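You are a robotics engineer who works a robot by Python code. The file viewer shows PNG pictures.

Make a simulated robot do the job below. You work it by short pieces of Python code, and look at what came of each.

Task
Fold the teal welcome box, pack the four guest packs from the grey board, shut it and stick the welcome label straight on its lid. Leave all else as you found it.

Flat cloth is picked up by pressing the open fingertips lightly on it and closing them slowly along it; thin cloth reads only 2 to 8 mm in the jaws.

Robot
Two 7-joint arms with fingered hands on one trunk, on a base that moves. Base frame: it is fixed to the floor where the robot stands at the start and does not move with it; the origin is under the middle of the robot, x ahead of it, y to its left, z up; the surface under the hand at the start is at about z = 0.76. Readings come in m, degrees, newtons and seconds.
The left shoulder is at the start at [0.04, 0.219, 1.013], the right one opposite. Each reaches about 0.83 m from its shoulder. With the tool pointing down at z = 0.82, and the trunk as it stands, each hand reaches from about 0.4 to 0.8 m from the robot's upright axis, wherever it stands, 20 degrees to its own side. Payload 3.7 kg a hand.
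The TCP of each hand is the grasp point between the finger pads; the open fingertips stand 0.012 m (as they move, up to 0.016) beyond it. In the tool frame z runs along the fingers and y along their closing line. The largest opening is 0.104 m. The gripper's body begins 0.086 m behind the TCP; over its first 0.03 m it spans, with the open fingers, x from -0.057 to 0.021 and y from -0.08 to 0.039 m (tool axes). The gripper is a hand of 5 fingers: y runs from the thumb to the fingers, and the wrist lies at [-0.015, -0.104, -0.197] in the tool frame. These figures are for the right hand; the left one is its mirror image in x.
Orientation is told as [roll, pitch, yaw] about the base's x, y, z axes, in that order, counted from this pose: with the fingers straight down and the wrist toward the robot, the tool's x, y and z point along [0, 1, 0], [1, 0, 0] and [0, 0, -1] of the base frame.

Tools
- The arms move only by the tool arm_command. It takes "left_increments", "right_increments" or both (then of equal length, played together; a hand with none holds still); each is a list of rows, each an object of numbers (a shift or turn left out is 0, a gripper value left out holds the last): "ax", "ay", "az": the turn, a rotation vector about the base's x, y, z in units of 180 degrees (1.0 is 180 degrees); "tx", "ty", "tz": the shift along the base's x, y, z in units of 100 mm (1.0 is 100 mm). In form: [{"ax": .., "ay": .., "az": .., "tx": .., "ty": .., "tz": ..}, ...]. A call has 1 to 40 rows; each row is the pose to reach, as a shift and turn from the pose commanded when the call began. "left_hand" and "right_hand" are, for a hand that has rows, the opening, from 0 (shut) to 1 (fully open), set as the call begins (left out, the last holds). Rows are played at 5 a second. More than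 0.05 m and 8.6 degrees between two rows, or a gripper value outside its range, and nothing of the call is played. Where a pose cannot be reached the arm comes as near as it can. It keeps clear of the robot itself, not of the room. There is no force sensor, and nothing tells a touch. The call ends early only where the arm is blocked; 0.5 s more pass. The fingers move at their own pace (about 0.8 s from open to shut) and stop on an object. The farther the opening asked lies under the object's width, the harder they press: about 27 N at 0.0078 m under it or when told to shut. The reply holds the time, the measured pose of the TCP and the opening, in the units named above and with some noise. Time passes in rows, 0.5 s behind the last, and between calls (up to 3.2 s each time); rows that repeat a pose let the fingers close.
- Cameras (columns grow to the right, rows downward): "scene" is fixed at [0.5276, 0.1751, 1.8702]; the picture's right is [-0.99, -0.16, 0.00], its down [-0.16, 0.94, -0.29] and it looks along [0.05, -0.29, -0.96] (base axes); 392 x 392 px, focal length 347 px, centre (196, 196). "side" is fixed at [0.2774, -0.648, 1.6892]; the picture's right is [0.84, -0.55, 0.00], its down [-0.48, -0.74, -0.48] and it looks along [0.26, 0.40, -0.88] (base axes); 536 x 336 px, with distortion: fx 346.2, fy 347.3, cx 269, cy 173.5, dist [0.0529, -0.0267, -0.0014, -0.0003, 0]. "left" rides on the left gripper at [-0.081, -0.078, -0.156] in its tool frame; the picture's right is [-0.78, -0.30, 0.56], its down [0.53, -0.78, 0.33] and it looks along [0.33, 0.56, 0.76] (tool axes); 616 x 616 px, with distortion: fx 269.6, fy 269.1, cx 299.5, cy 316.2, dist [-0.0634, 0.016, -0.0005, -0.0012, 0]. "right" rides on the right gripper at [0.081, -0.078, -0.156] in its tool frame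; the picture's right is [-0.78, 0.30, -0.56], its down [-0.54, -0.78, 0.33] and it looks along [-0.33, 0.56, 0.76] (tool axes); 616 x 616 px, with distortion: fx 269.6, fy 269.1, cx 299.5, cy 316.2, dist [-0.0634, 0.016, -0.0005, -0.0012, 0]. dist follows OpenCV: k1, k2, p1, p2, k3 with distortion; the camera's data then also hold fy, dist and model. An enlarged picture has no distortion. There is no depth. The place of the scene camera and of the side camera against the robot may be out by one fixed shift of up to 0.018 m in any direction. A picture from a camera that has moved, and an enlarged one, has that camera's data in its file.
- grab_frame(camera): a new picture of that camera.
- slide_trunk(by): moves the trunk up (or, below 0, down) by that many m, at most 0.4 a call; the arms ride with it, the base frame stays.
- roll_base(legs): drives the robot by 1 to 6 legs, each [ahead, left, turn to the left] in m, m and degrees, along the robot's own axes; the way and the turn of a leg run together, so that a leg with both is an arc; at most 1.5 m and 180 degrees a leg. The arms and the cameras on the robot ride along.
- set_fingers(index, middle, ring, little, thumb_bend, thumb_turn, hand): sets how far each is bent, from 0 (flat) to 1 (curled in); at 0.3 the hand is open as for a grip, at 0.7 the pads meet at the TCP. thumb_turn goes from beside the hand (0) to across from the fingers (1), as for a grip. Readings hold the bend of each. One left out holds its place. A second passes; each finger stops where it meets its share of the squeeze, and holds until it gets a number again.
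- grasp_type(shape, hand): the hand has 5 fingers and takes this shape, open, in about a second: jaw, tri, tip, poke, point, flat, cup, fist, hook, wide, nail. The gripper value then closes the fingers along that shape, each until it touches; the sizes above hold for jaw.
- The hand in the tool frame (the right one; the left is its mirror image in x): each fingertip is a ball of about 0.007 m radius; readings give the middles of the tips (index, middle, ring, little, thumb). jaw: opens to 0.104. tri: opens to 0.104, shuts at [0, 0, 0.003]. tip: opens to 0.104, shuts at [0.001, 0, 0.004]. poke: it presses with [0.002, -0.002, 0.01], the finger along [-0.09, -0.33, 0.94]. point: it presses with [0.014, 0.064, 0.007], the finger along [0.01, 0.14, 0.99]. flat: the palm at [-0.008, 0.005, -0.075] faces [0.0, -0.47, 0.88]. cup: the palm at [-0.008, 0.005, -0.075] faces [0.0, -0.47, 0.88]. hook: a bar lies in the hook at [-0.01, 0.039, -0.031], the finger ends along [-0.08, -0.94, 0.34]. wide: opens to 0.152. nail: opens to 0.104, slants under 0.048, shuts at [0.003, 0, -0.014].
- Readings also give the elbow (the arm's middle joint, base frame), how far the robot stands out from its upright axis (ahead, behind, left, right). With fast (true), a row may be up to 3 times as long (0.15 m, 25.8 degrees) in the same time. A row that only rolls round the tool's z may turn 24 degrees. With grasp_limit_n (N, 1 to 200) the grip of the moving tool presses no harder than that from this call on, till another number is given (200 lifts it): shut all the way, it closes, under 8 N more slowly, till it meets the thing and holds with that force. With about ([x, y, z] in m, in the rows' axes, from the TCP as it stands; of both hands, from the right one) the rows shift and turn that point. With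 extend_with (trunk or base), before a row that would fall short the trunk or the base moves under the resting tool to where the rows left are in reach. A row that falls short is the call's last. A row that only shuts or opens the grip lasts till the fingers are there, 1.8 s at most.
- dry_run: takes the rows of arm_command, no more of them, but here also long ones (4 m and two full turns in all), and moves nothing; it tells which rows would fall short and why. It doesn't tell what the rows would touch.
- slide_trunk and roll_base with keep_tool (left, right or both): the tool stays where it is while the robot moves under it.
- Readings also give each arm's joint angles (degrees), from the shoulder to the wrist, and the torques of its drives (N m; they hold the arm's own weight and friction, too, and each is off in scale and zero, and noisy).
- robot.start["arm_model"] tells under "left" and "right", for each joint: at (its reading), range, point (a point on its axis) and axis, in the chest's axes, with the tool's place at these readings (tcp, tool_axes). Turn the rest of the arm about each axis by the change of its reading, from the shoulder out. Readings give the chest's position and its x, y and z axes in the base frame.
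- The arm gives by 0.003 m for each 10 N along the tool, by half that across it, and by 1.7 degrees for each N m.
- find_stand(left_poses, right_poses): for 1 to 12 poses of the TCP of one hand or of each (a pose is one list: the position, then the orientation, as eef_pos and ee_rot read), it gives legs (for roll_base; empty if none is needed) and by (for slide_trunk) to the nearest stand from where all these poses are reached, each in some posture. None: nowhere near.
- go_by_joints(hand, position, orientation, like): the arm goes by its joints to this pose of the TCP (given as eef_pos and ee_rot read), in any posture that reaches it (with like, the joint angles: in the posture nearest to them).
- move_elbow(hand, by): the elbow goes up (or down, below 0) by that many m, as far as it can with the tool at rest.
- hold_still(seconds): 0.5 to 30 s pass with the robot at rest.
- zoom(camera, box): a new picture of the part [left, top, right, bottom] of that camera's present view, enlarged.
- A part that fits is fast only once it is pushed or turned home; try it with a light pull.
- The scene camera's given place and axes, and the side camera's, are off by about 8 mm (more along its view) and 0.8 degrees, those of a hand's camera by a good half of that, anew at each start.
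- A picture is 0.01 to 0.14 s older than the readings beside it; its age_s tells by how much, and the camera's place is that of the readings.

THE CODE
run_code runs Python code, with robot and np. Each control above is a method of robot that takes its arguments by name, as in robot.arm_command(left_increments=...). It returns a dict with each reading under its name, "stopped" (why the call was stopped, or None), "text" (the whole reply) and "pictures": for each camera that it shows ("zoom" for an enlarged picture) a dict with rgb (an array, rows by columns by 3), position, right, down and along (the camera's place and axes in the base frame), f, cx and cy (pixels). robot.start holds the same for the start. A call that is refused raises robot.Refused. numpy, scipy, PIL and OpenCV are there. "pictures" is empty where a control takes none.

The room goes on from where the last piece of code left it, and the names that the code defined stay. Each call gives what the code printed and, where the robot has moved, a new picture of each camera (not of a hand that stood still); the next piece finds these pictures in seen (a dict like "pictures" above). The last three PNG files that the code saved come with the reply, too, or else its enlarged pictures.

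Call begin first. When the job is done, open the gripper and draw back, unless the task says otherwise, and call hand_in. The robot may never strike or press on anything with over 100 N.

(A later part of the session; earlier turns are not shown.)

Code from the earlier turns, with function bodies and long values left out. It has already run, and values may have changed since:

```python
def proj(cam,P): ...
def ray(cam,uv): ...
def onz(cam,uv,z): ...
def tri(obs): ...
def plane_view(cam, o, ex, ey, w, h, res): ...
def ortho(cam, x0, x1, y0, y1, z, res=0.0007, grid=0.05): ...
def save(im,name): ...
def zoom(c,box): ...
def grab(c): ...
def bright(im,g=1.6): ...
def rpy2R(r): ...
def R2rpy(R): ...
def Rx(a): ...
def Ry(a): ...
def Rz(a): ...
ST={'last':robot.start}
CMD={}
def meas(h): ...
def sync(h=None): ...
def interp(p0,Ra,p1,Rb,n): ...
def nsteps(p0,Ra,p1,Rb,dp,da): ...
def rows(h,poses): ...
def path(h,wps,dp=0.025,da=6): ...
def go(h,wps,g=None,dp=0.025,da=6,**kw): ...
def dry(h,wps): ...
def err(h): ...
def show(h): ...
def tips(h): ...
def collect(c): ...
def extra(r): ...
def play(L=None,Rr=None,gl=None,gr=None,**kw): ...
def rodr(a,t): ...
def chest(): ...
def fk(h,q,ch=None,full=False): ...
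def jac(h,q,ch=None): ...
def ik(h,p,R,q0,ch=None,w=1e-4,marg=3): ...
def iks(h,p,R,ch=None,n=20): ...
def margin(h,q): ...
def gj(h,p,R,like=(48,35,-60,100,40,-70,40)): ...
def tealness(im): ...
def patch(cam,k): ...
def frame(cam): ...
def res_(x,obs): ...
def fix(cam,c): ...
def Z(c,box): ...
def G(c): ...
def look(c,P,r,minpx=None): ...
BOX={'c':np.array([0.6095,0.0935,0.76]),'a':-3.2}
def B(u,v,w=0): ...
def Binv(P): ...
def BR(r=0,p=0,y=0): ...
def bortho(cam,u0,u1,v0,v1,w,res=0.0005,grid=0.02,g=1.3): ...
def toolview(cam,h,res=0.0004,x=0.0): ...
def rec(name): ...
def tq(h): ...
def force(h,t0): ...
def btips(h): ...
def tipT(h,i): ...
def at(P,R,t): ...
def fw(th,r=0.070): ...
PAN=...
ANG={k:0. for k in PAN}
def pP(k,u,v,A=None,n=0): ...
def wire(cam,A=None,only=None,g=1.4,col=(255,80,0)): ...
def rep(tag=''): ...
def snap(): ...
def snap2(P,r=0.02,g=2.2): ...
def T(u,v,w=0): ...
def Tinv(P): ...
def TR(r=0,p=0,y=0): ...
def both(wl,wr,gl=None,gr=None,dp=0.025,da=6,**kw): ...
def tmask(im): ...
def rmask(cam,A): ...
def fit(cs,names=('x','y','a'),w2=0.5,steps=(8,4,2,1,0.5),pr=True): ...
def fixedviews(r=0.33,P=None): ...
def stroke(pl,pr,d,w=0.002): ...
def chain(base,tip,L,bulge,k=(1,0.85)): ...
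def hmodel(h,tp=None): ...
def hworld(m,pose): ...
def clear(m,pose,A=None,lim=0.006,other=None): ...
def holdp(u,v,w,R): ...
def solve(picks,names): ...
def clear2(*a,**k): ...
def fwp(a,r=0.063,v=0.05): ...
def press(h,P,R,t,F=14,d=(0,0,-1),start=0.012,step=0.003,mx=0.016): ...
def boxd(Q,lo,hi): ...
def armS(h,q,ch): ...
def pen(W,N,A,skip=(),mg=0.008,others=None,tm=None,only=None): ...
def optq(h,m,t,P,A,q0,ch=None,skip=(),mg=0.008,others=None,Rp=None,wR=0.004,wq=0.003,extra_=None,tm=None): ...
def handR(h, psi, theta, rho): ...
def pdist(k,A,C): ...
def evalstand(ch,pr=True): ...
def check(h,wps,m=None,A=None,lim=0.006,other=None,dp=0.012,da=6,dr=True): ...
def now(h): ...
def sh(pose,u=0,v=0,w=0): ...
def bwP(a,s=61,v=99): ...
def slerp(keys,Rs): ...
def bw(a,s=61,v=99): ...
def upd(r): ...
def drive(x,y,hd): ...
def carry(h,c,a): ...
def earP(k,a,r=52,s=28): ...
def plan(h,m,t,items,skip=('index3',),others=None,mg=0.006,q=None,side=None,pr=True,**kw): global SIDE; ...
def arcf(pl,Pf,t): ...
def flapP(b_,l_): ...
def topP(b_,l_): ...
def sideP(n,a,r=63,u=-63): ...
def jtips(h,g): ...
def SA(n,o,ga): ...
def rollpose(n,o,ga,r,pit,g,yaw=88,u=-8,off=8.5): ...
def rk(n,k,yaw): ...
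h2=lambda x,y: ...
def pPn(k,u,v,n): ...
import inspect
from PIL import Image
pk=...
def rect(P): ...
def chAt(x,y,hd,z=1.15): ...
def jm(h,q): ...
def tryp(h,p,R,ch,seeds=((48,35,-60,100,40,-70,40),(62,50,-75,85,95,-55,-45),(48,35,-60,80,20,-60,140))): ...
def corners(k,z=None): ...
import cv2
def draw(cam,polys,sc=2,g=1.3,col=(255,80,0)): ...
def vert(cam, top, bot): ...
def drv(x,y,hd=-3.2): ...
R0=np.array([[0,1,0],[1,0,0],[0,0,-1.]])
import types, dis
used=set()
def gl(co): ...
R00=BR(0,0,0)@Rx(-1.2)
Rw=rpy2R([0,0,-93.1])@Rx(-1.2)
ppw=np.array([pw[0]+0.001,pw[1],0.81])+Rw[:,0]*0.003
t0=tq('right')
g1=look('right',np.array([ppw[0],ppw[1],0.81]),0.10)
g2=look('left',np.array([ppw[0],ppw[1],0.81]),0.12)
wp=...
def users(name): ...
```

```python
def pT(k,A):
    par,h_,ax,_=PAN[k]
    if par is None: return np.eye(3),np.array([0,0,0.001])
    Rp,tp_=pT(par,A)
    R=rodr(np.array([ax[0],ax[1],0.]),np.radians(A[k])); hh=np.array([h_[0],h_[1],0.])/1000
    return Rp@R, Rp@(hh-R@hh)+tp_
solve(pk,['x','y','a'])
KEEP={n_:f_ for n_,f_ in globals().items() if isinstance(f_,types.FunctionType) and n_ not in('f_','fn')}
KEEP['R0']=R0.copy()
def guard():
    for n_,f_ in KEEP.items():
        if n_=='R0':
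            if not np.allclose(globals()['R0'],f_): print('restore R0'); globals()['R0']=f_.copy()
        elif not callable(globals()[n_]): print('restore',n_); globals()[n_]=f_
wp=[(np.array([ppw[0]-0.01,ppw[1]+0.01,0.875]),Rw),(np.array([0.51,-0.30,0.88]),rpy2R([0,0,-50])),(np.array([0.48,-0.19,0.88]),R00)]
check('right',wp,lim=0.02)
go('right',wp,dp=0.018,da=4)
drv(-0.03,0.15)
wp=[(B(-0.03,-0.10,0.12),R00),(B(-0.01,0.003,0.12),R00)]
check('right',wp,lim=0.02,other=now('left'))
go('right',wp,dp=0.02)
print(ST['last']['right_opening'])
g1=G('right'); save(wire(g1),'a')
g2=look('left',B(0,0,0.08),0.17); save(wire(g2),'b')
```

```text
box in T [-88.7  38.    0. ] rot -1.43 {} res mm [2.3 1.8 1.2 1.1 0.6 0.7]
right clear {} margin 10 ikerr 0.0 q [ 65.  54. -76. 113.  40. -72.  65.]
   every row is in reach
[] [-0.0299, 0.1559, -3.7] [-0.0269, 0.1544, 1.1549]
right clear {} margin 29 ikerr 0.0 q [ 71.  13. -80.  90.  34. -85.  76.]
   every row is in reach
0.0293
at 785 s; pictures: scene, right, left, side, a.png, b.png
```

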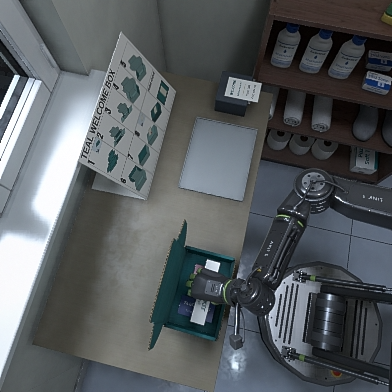

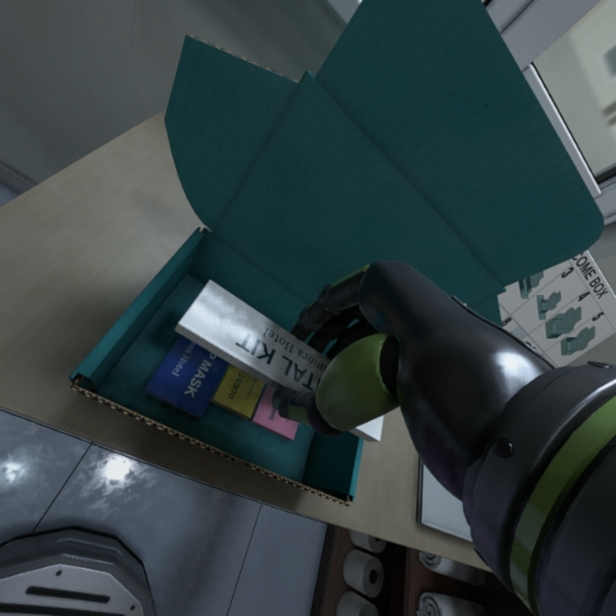

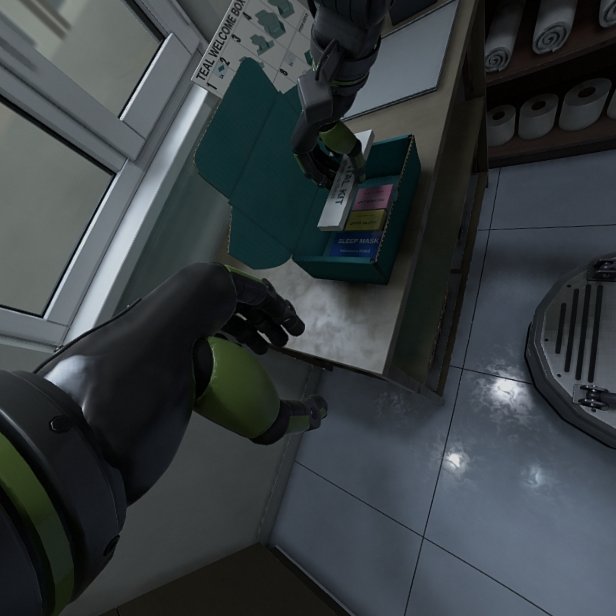

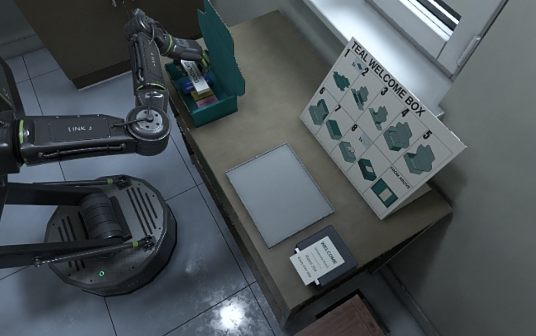

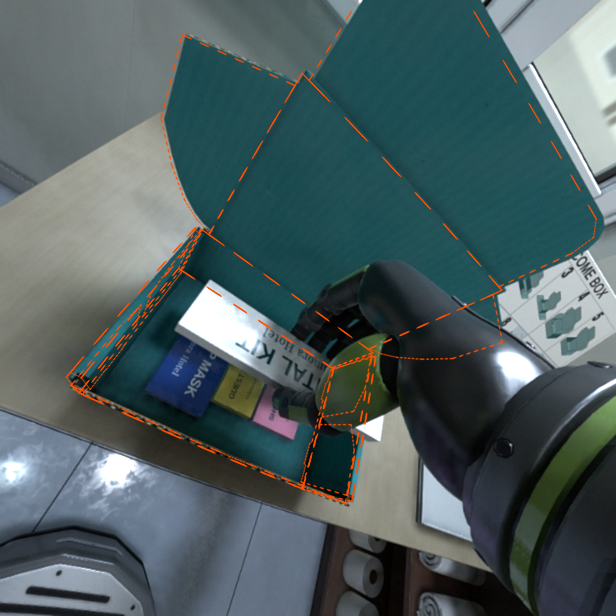

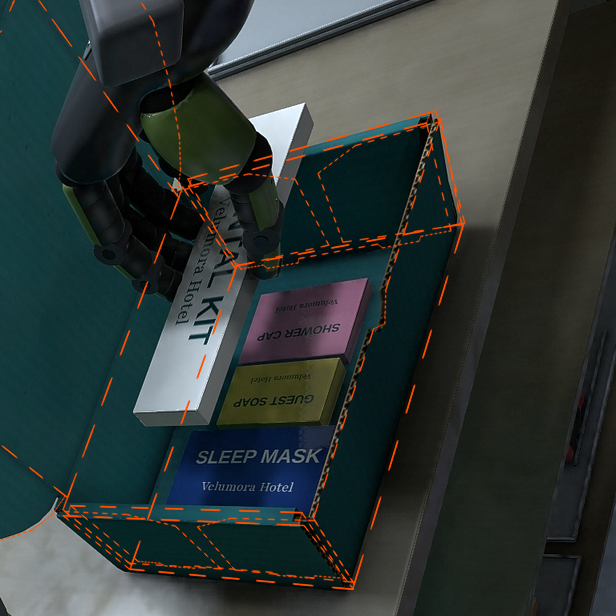

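```python
go('right',[(B(0.003,0.002,0.10),R00),(B(0.003,0.002,0.045),R00)],dp=0.015)
t0=tq('right')
go('right',[(B(0.003,0.002,0.028),R00)],dp=0.005)
print(Binv(np.array(ST['last']['right_eef_pos'])),force('right',t0),ST['last']['right_opening'])
go('right',[(None,None)]*2,g=0.45)
go('right',[(B(0.003,0.002,0.05),R00)],dp=0.008)
go('right',[(B(-0.005,0.0,0.105),R00),(B(-0.06,-0.08,0.125),R00),(B(-0.09,-0.2,0.14),R00)],dp=0.025,grasp_limit_n=200)
b=Z('scene',[140,210,290,360]); Image.fromarray(draw(b,[],sc=2)).save('b.png')
```

```text
[0.0027 0.0009 0.0302] [-1.7593 -0.9127  1.8354] 0.0294
at 792 s; pictures: scene, right, side, b.png
```

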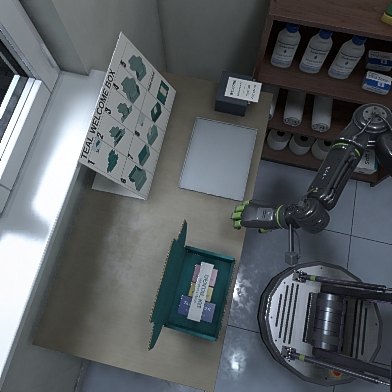

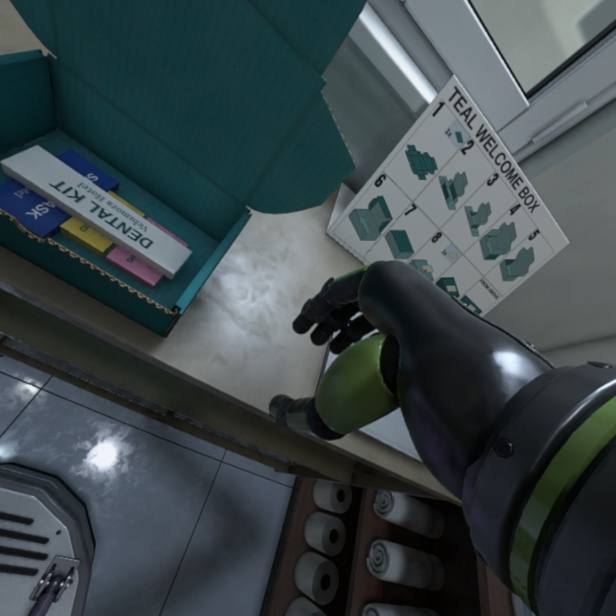

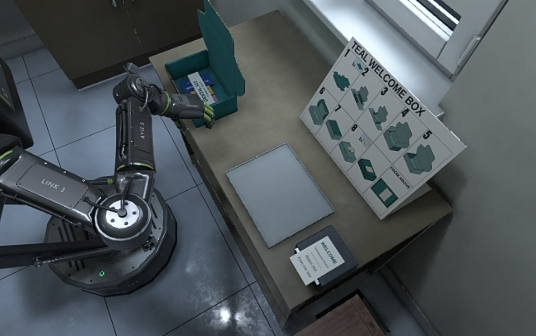

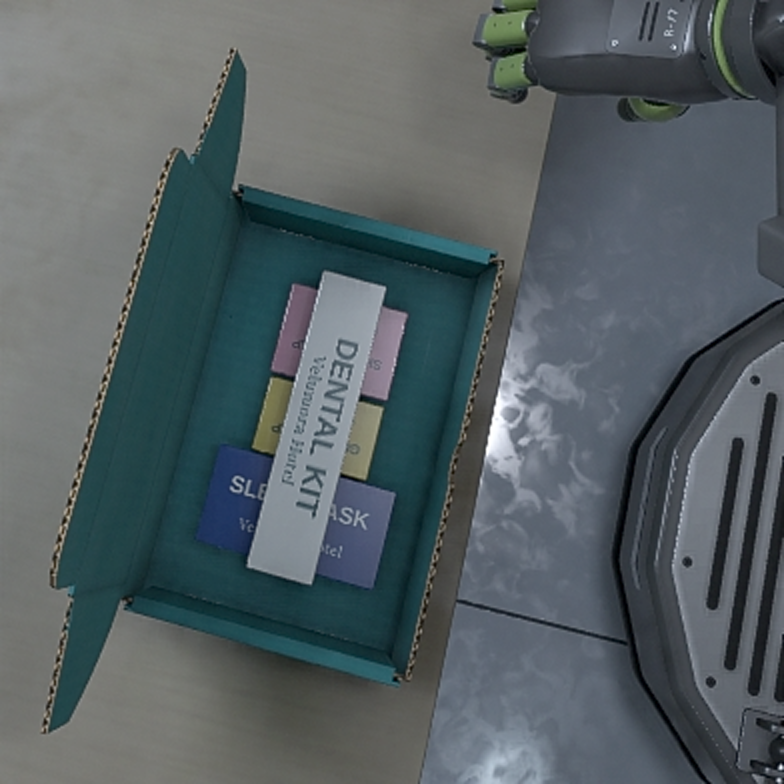

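```python
guard()
drv(-0.02,0.18)
def wire2(cam,A=None,only=None,sc=2,g=1.5,col=(255,80,0),pts=()):
    im=np.clip(255*(cam['rgb']/255.)**(1/g),0,255).astype('uint8'); im=cv2.resize(im,None,fx=sc,fy=sc,interpolation=cv2.INTER_CUBIC)
    for k_ in (only or ['front','back','lid','tuck','dL','dR','oL','oR','sL','sR']):
        poly=PAN[k_][3]
        for i in range(len(poly)):
            p0=pP(k_,*poly[i],A); p1=pP(k_,*poly[(i+1)%len(poly)],A); n=max(2,int(np.linalg.norm(p1-p0)/0.006))
            for t_ in np.linspace(0,1,n+1):
                P_=p0+(p1-p0)*t_
                if np.dot(P_-cam['position'],cam['along'])<0.02: continue
                u_=(np.array(proj(cam,P_))+0.5)*sc-0.5
                if np.all(np.abs(u_)<5000): cv2.circle(im,(int(round(u_[0])),int(round(u_[1]))),1,col,-1)
    for P_ in pts:
        u_=(np.array(proj(cam,P_))+0.5)*sc-0.5
        if np.all(np.abs(u_)<5000): cv2.circle(im,(int(round(u_[0])),int(round(u_[1]))),3,(255,255,0),-1)
    return im
def sv(im,n): Image.fromarray(im).save(n+'.png')
ca=look('left',B(0.08,0,0.18),0.19); cb=look('right',B(0.08,0,0.16),0.17); cs_=Z('scene',[140,210,290,360])
sv(wire2(ca),'a'); sv(wire2(cb),'b'); sv(wire2(cs_,sc=3),'c')
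```

```text
[] [-0.0201, 0.1763, -3.2] [-0.0169, 0.1773, 1.1573]
at 795 s; pictures: scene, right, left, side, a.png, b.png, c.png
```

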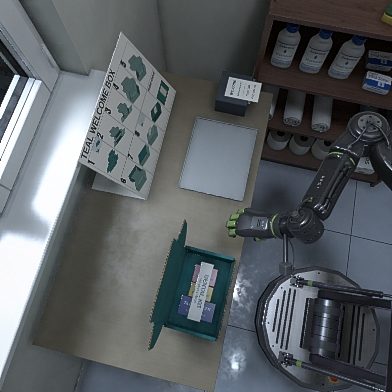

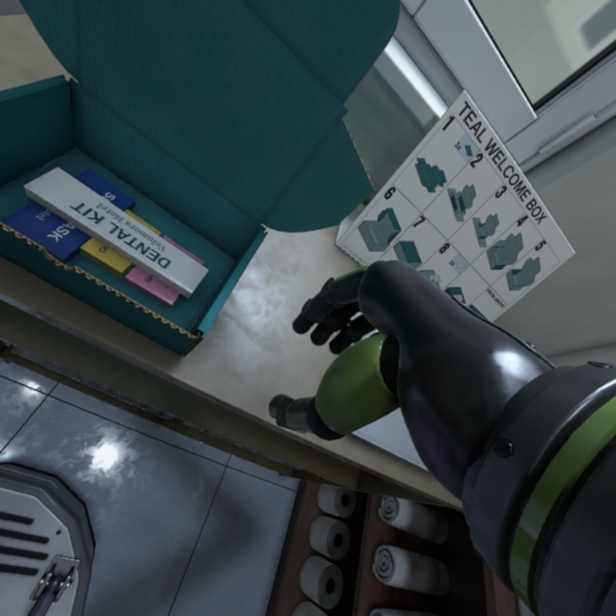

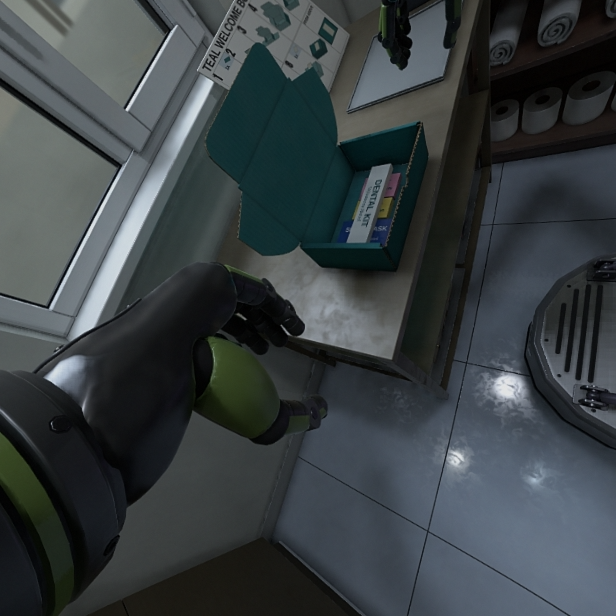

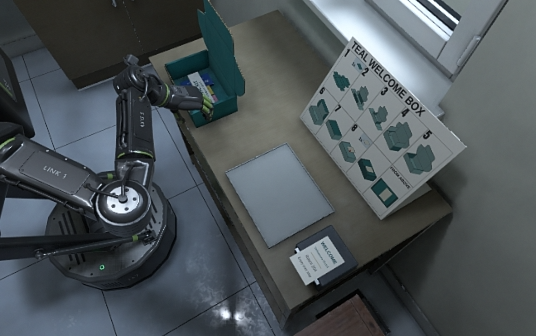

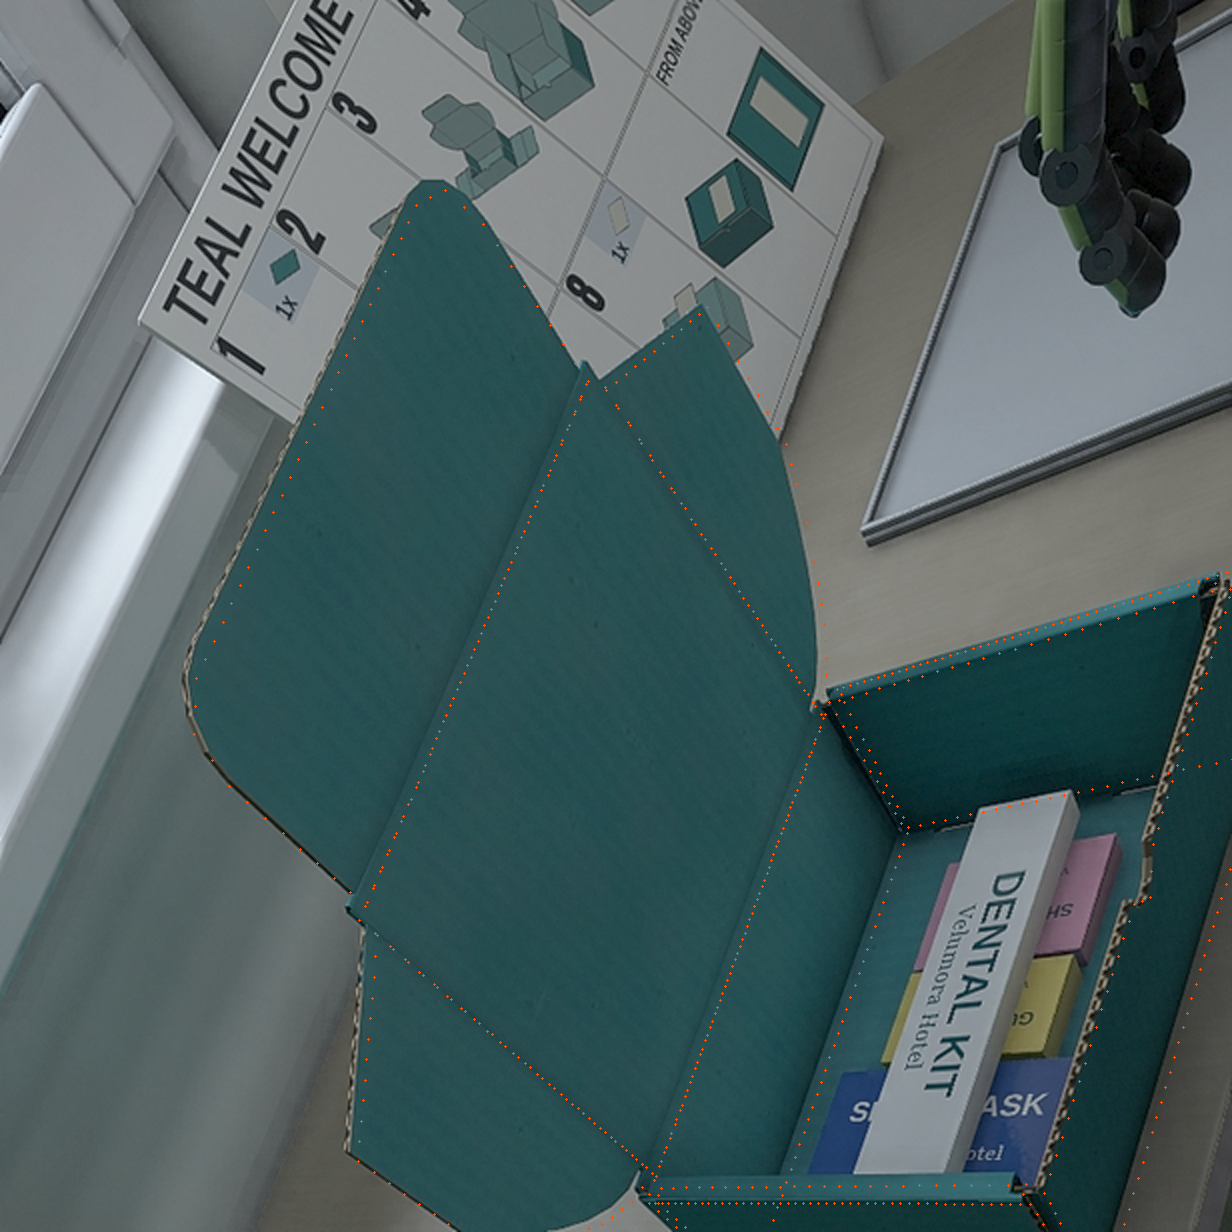

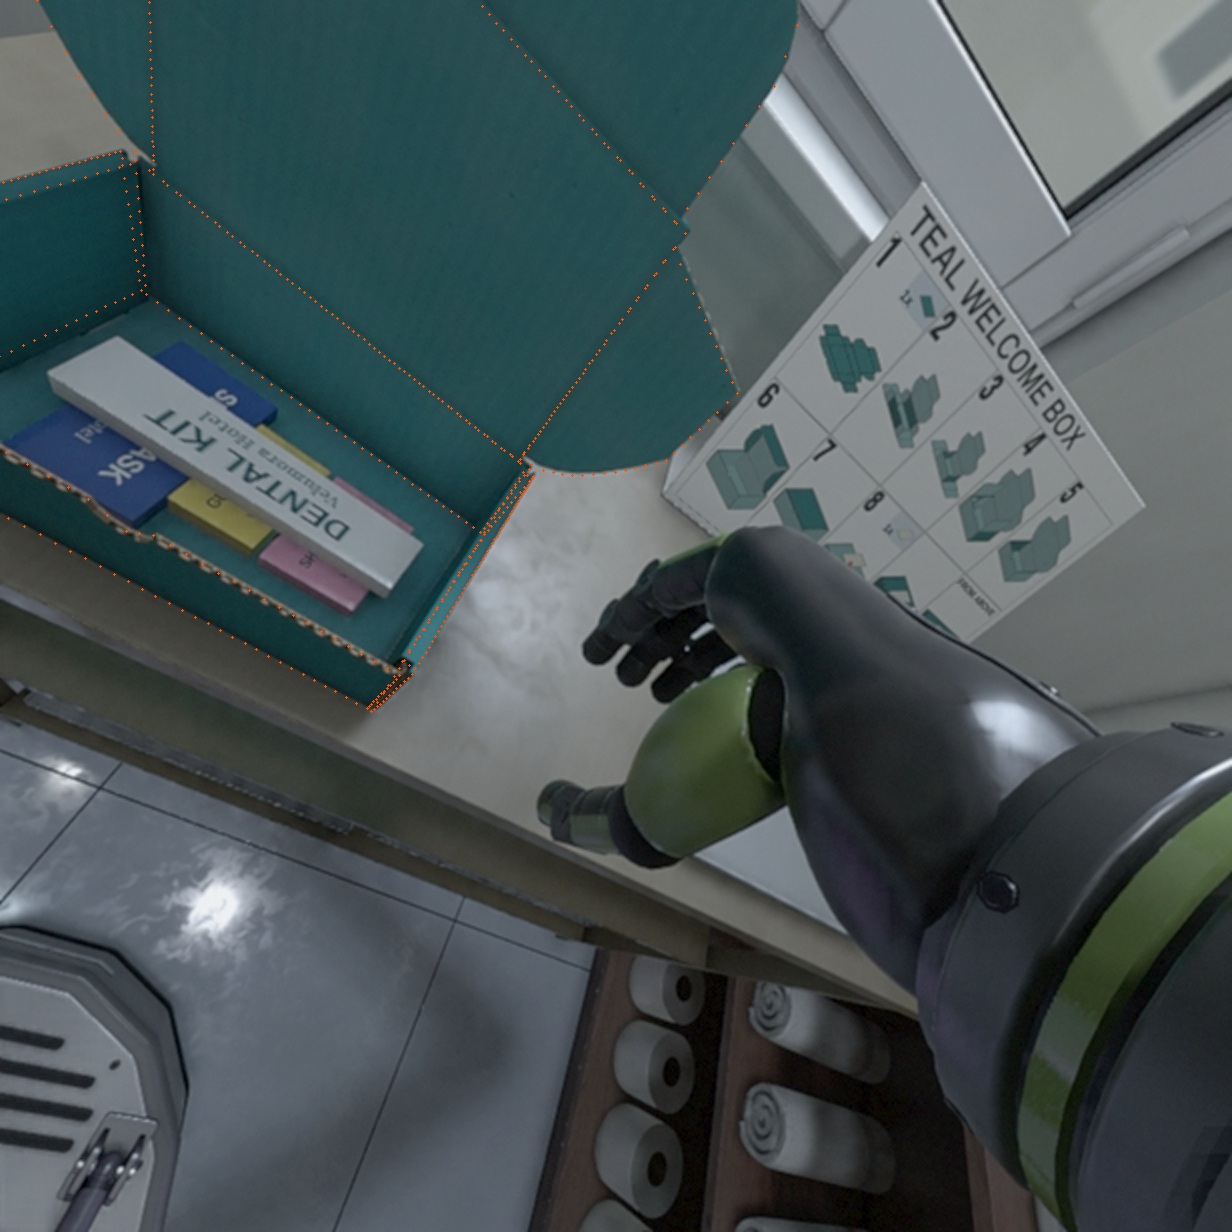

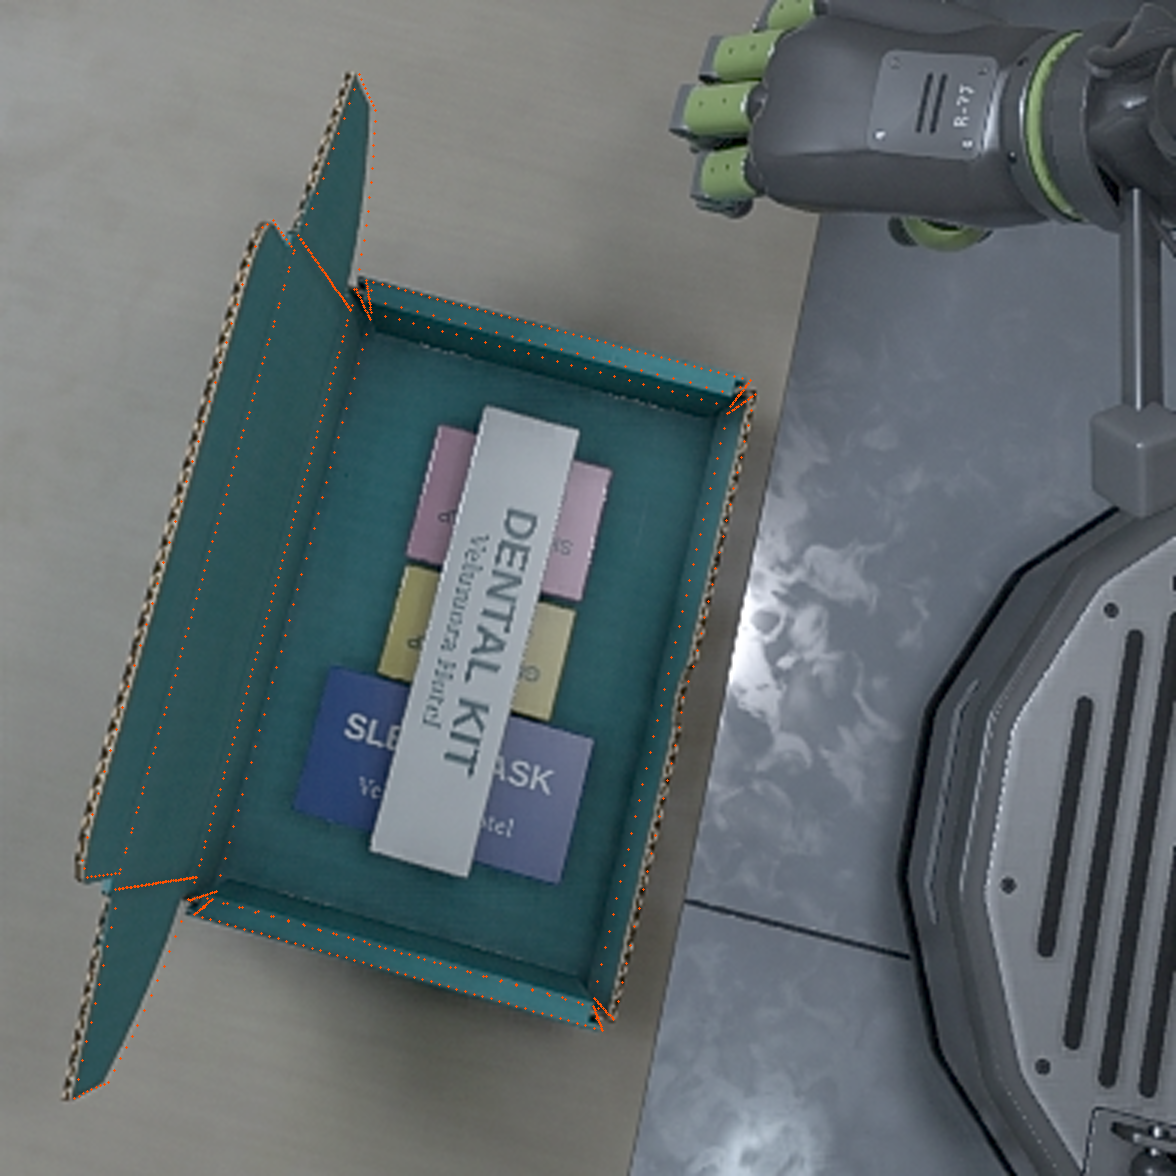

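```python
ANG['lid']=-3.0
def pR(k,A=None): return Rz(BOX['a'])@pT(k,{**ANG,**(A or {})})[0]
def tuckpose(tau,tauh,s=50,v=-45,back=0.0,A=None):
    A=A or {}
    Rk=pR('tuck',{**A,'tuck':tauh}); R=np.column_stack([Rk[:,1],-Rk[:,2],-Rk[:,0]])
    P=pP('tuck',292+s,v,{**A,'tuck':tau})
    return (P-R[:,2]*(0.0035+back),R)
print(R2rpy(tuckpose(0,15)[1]),tuckpose(0,15)[0],np.linalg.det(tuckpose(0,15)[1]))
TS=[(0,15),(15,28),(30,38),(45,47),(60,56),(75,65),(90,73),(100,79)]
HL=(B(-0.035,0.1118,0.058),BR(0,0,-90))
wl=[(B(-0.06,0.17,0.17),BR(0,0,-80)),sh(HL,0,0,0.06),HL]
check('left',wl,hmodel('left',jtips('left',0.3)),other=now('right'),lim=0.012)
oL_=hworld(hmodel('left',jtips('left',0.08)),HL)
wr=[(B(-0.06,-0.15,0.30),BR(0,-10,0)),sh(tuckpose(0,15,back=0.05),-0.01,0,0.0),tuckpose(0,15,back=0.04),tuckpose(0,15)]
check('right',wr,hmodel('right',jtips('right',0.3)),lim=0.012)
print(type(now('left')), [np.shape(x_) for x_ in now('left')] if isinstance(now('left'),tuple) else np.shape(now('left')))
q=np.array(ST['last']['right_joint angles'])
for ta,th in TS:
    p_,R_=tuckpose(ta,th); q,e_=ik('right',p_,R_,q)
    W_,N_=hworld(hmodel('right',jtips('right',0.02)),(p_,R_))
    D=np.linalg.norm(W_[:,None,:3]-oL_[0][None,:,:3],axis=2)-W_[:,3:4]-oL_[0][None,:,3]
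    print(ta,np.round(q),'%.4f'%e_,'m%.0f'%jm('right',q),'gap %.0f'%(D.min()*1000),{k_:round(float((pdist(k_,{**ANG,'tuck':ta},W_[:,:3])-W_[:,3]).min())*1000) for k_ in('front','lid','oR','dR')})
```

```text
[-0.     -9.3788 -4.6312] [0.6145 0.0841 1.0309] 0.9999999999999996
left clear {'oL': ('thumb3', 8.9, '25/26'), 'sL': ('thumb3', 10.0, '24/26')} margin 32 ikerr 0.0 q [ 63.  33. -72.  75.  99. -66. -60.]
   every row is in reach
right clear {'tuck': ('index3', 9.8, '33/35')} margin 17 ikerr 0.0 q [ 85.  19. -73.  81.  43. -81.  60.]
   every row is in reach
<class 'numpy.ndarray'> (164, 4)
0 [ 85.  19. -73.  81.  43. -81.  60.] 0.0000 m34 gap 173 {'front': 243, 'lid': 41, 'oR': 197, 'dR': 63}
15 [ 83.  24. -78.  96.  28. -79.  72.] 0.0000 m36 gap 158 {'front': 228, 'lid': 42, 'oR': 195, 'dR': 63}
30 [ 79.  27. -81. 104.  14. -80.  80.] 0.0000 m35 gap 149 {'front': 214, 'lid': 43, 'oR': 190, 'dR': 62}
45 [ 76.  28. -85. 109.  -0. -82.  86.] 0.0000 m33 gap 134 {'front': 198, 'lid': 43, 'oR': 182, 'dR': 61}
60 [ 72.  28. -89. 111. -15. -84.  92.] 0.0000 m31 gap 116 {'front': 181, 'lid': 42, 'oR': 169, 'dR': 60}
75 [ 68.  28. -94. 109. -30. -85.  97.] 0.0000 m30 gap 106 {'front': 152, 'lid': 42, 'oR': 155, 'dR': 58}
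90 [ 66.  27. -98. 105. -42. -87. 103.] 0.0000 m28 gap 92 {'front': 117, 'lid': 41, 'oR': 129, 'dR': 56}
100 [  64.   25. -101.  100.  -50.  -89.  108.] 0.0000 m26 gap 77 {'front': 92, 'lid': 40, 'oR': 105, 'dR': 54}
at 795 s; pictures: scene, side
```

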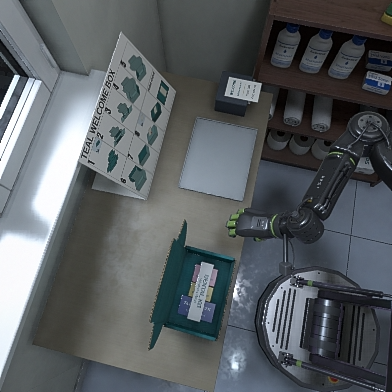

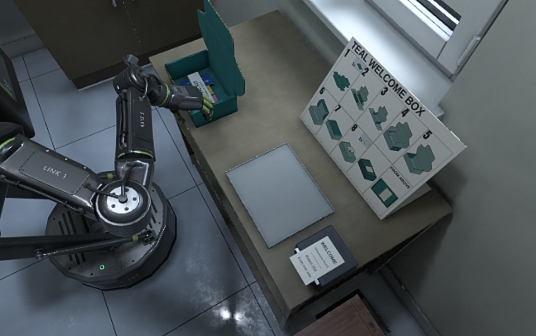

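```python
go('left',wl[:2],g=0.3); go('left',[HL],dp=0.015)
go('right',wr[:3],g=0.3); go('right',wr[3:],dp=0.012)
print(err('left'),err('right'))
ca=look('left',B(-0.03,0.11,0.06),0.07); cb=look('right',CMD['right'][0],0.06)
sv(wire2(ca,sc=1.4),'a'); sv(wire2(cb,sc=1.4),'b')
```

```text
(array([ 2.0459,  1.0813, -0.6   ]), array([ 0.0836, -0.2074,  0.031 ])) (array([-0.5847, -0.3276, -0.9415]), array([-0.1904,  0.0944, -0.0012]))
at 804 s; pictures: scene, right, left, side, a.png, b.png
```

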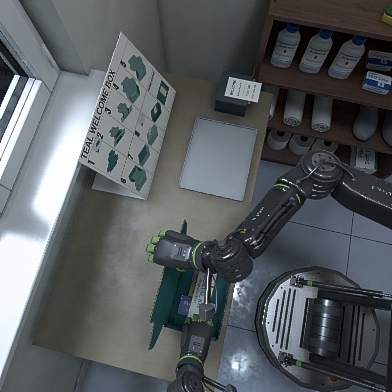

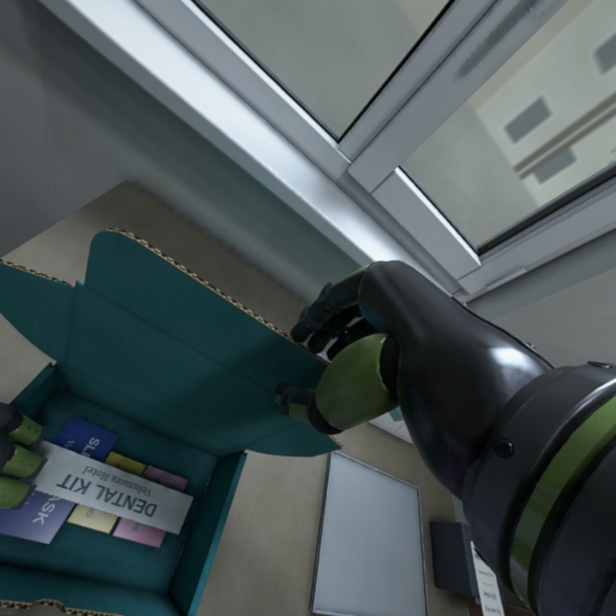

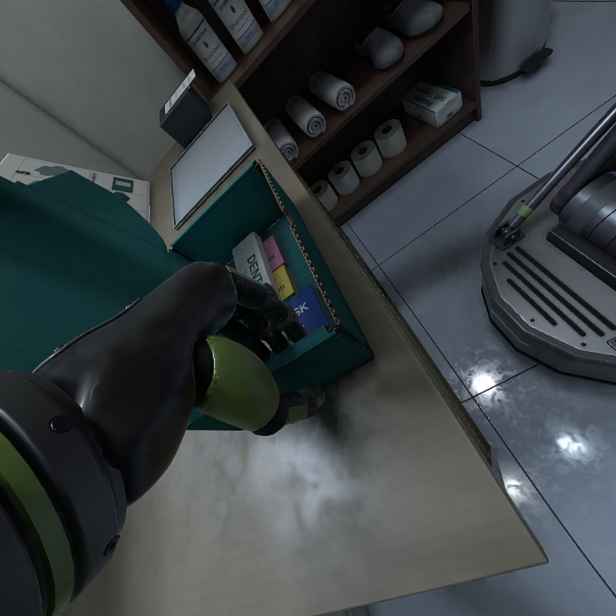

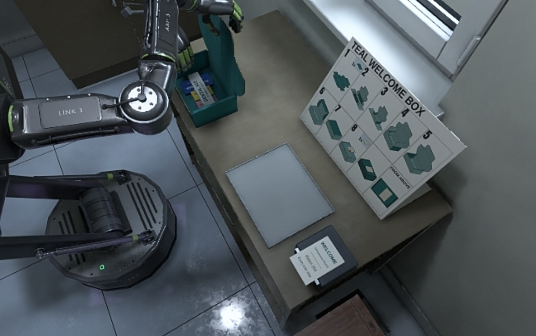

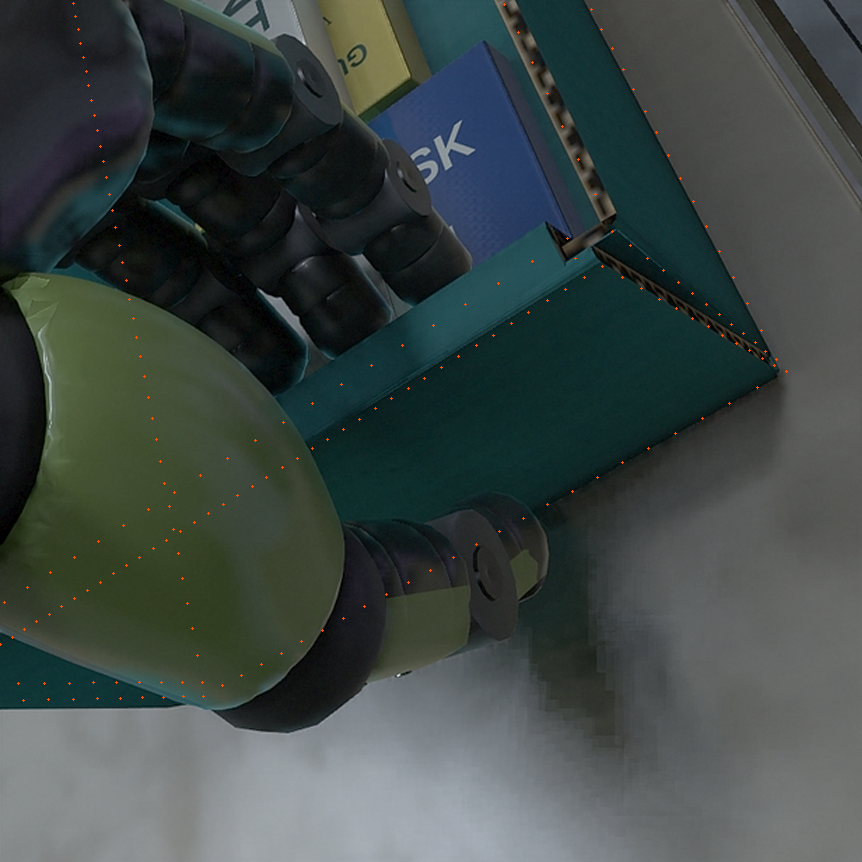

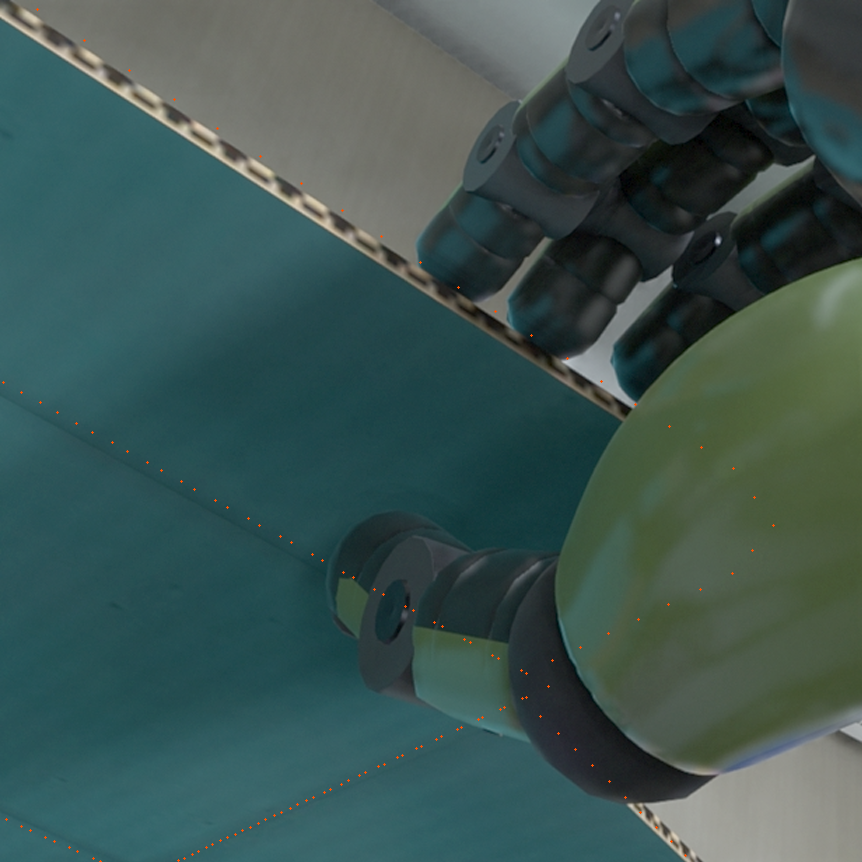

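```python
go('left',[(None,None)]*3,g=0.0,grasp_limit_n=18)
tL=tq('left')
go('left',[sh(HL,0,0,-0.0015)])
print('left',ST['last']['left_opening'],force('left',tL))
go('right',[(None,None)]*3,g=0.0,grasp_limit_n=20)
print('right',ST['last']['right_opening'],ST['last']['right_fingertips'])
tR=tq('right')
go('right',[tuckpose(*t_) for t_ in TS[1:4]],dp=0.008,da=4)
print(force('right',tR),force('left',tL),err('right'),ST['last']['right_fingertips'])
A_={'tuck':45}
cb=look('right',CMD['right'][0],0.10); cc_=look('side',B(0.05,0,0.15),0.2)
sv(wire2(cb,A_,sc=1.4),'a'); sv(wire2(cc_,A_,sc=2),'b')
```

```text
left 0.0057 [ 1.4736 -0.2645  0.0424]
right 0.0008 [[0.0043, 0.003, 0.003], [-0.0095, 0.0041, 0.0043], [-0.0265, 0.0057, 0.001], [-0.0427, 0.0025, -0.0119], [0.0006, -0.0091, 0.0023]]
[-1.232  -4.9433 12.0337] [2.8608 1.9428 0.5521] (array([-0.1469, -0.5251,  6.3966]), array([-0.084 , -0.1152,  0.465 ])) [[0.0041, 0.0041, 0.002], [-0.0118, 0.0052, 0.0037], [-0.0286, 0.0067, 0.001], [-0.044, 0.0034, -0.0117], [-0.0007, -0.0074, 0.0025]]
at 811 s; pictures: scene, right, left, side, a.png, b.png
```

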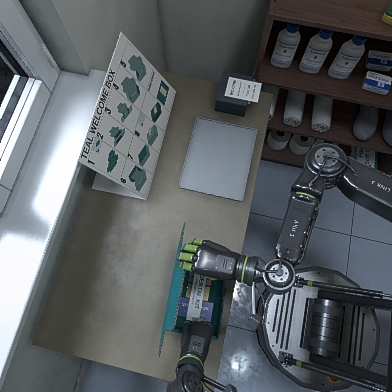

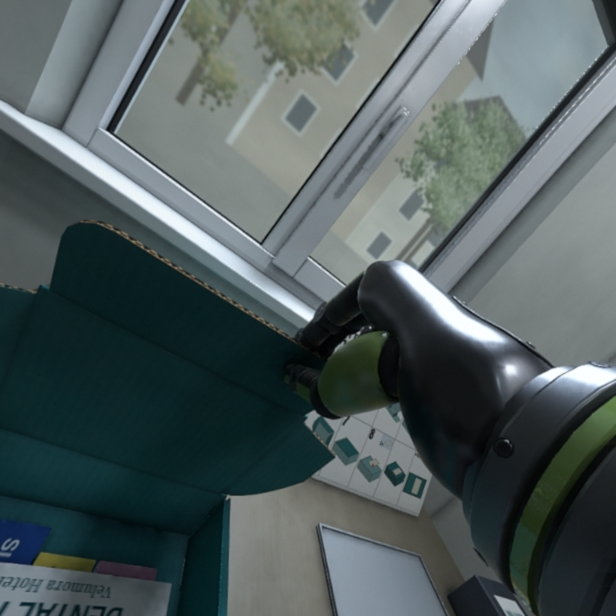

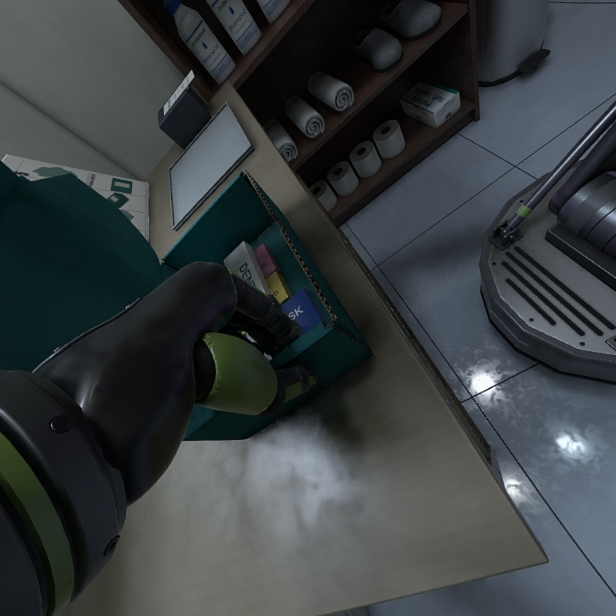

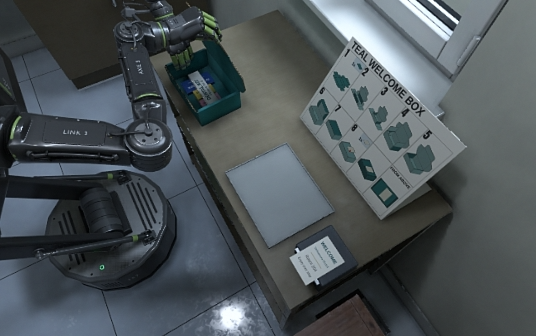

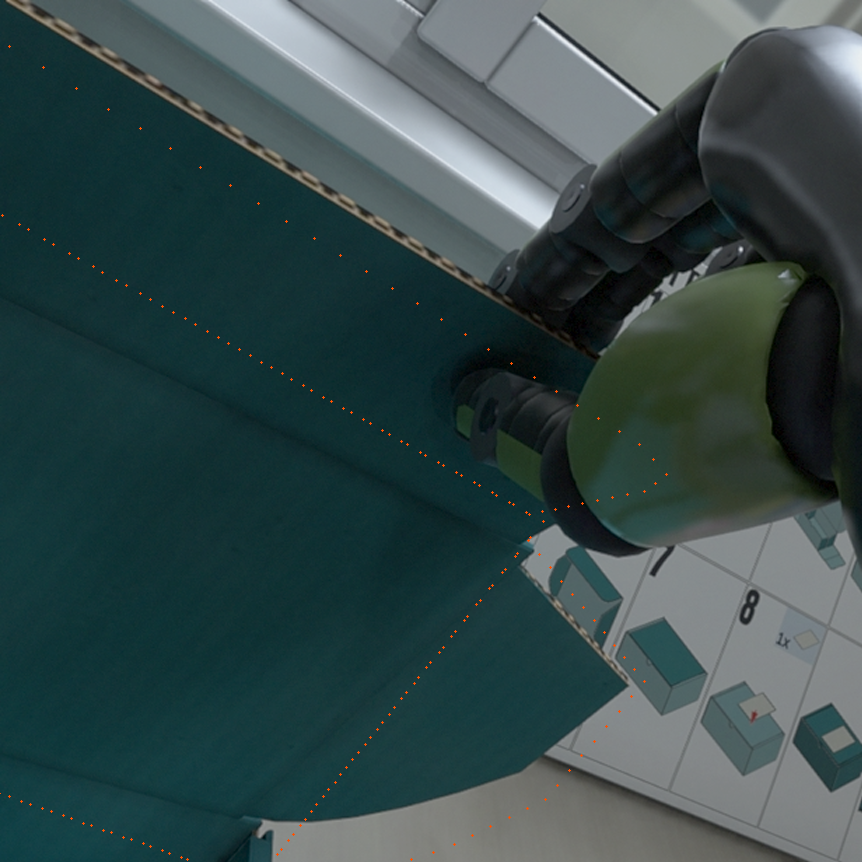

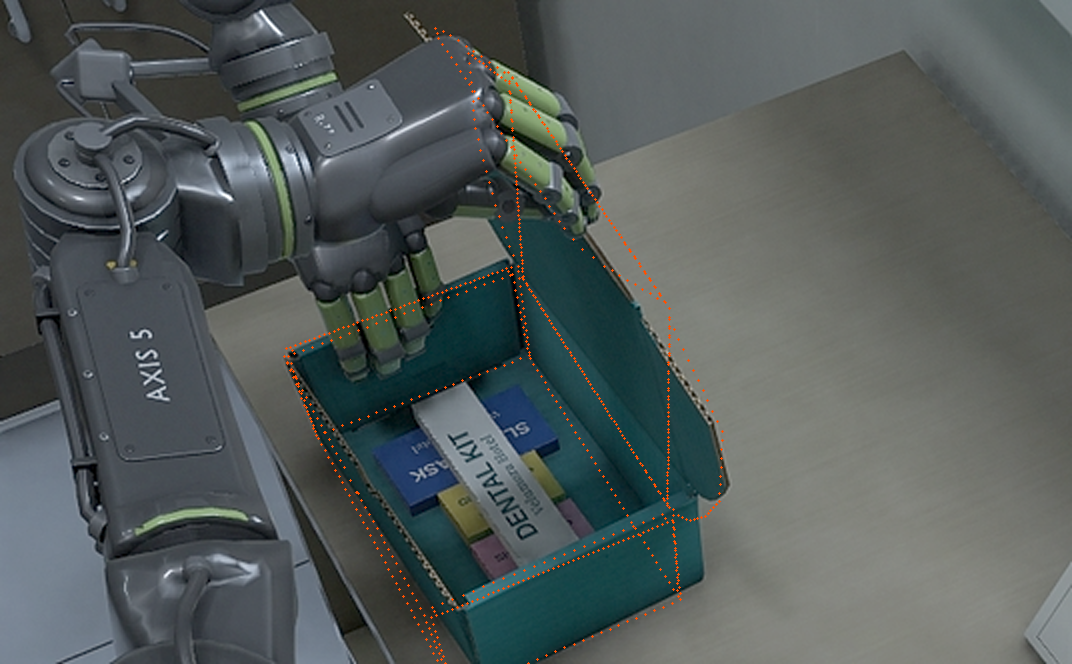

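```python
def px(p,sc): return (np.array(p,float)+0.5)/sc-0.5
pk2=[(cc_,'oR',(-73,-190),px((466,607),2)),(cc_,'oR',(73,-190),px((690,494),2)),(cc_,'oR',(75,-116),px((703,580),2)),(cc_,'oL',(-73,190),px((290,352),2)),
 (cb,'lid',(292,-105),px((533,549),1.4)),(cb,'dR',(263,-169),px((628,684),1.4)),(cb,'dR',(212,-169),px((523,772),1.4)),(cb,'oR',(73,-190),px((271,829),1.4))]
solve(pk2,['x','y','a','lid'])
pinch=at(*[None]*3) if False else None
pm,Rm=meas('right'); tpm=np.array(ST['last']['right_fingertips']); Pp=pm+Rm@((tpm[0]+tpm[1])/4+tpm[4]/2)
Cc=pP('lid',292,-45); dv=Binv(Pp)-Binv(Cc); print('pinch rel crease',dv*1000,np.degrees(np.arctan2(dv[2],dv[0])),ANG['back']+ANG['lid'])
ANG['tuck']=np.degrees(np.arctan2(dv[2],dv[0]))-ANG['back']-ANG['lid']
g1=G('right'); cs_=Z('scene',[140,210,290,360]); g2=G('left')
sv(wire2(g1,sc=1.6),'a'); sv(wire2(cs_,sc=2),'b'); sv(wire2(g2,sc=1.6),'c')
```

```text
box in T [-79.6  40.    0. ] rot 3.18 {'lid': 10.2} res mm [1.  3.6 1.6 0.6 0.9 0.  1.4 3.4]
pinch rel crease [-13.2997  -8.8293  45.3375] 106.34900096371328 97.60998374655946
at 811 s; pictures: a.png, b.png, c.png
```

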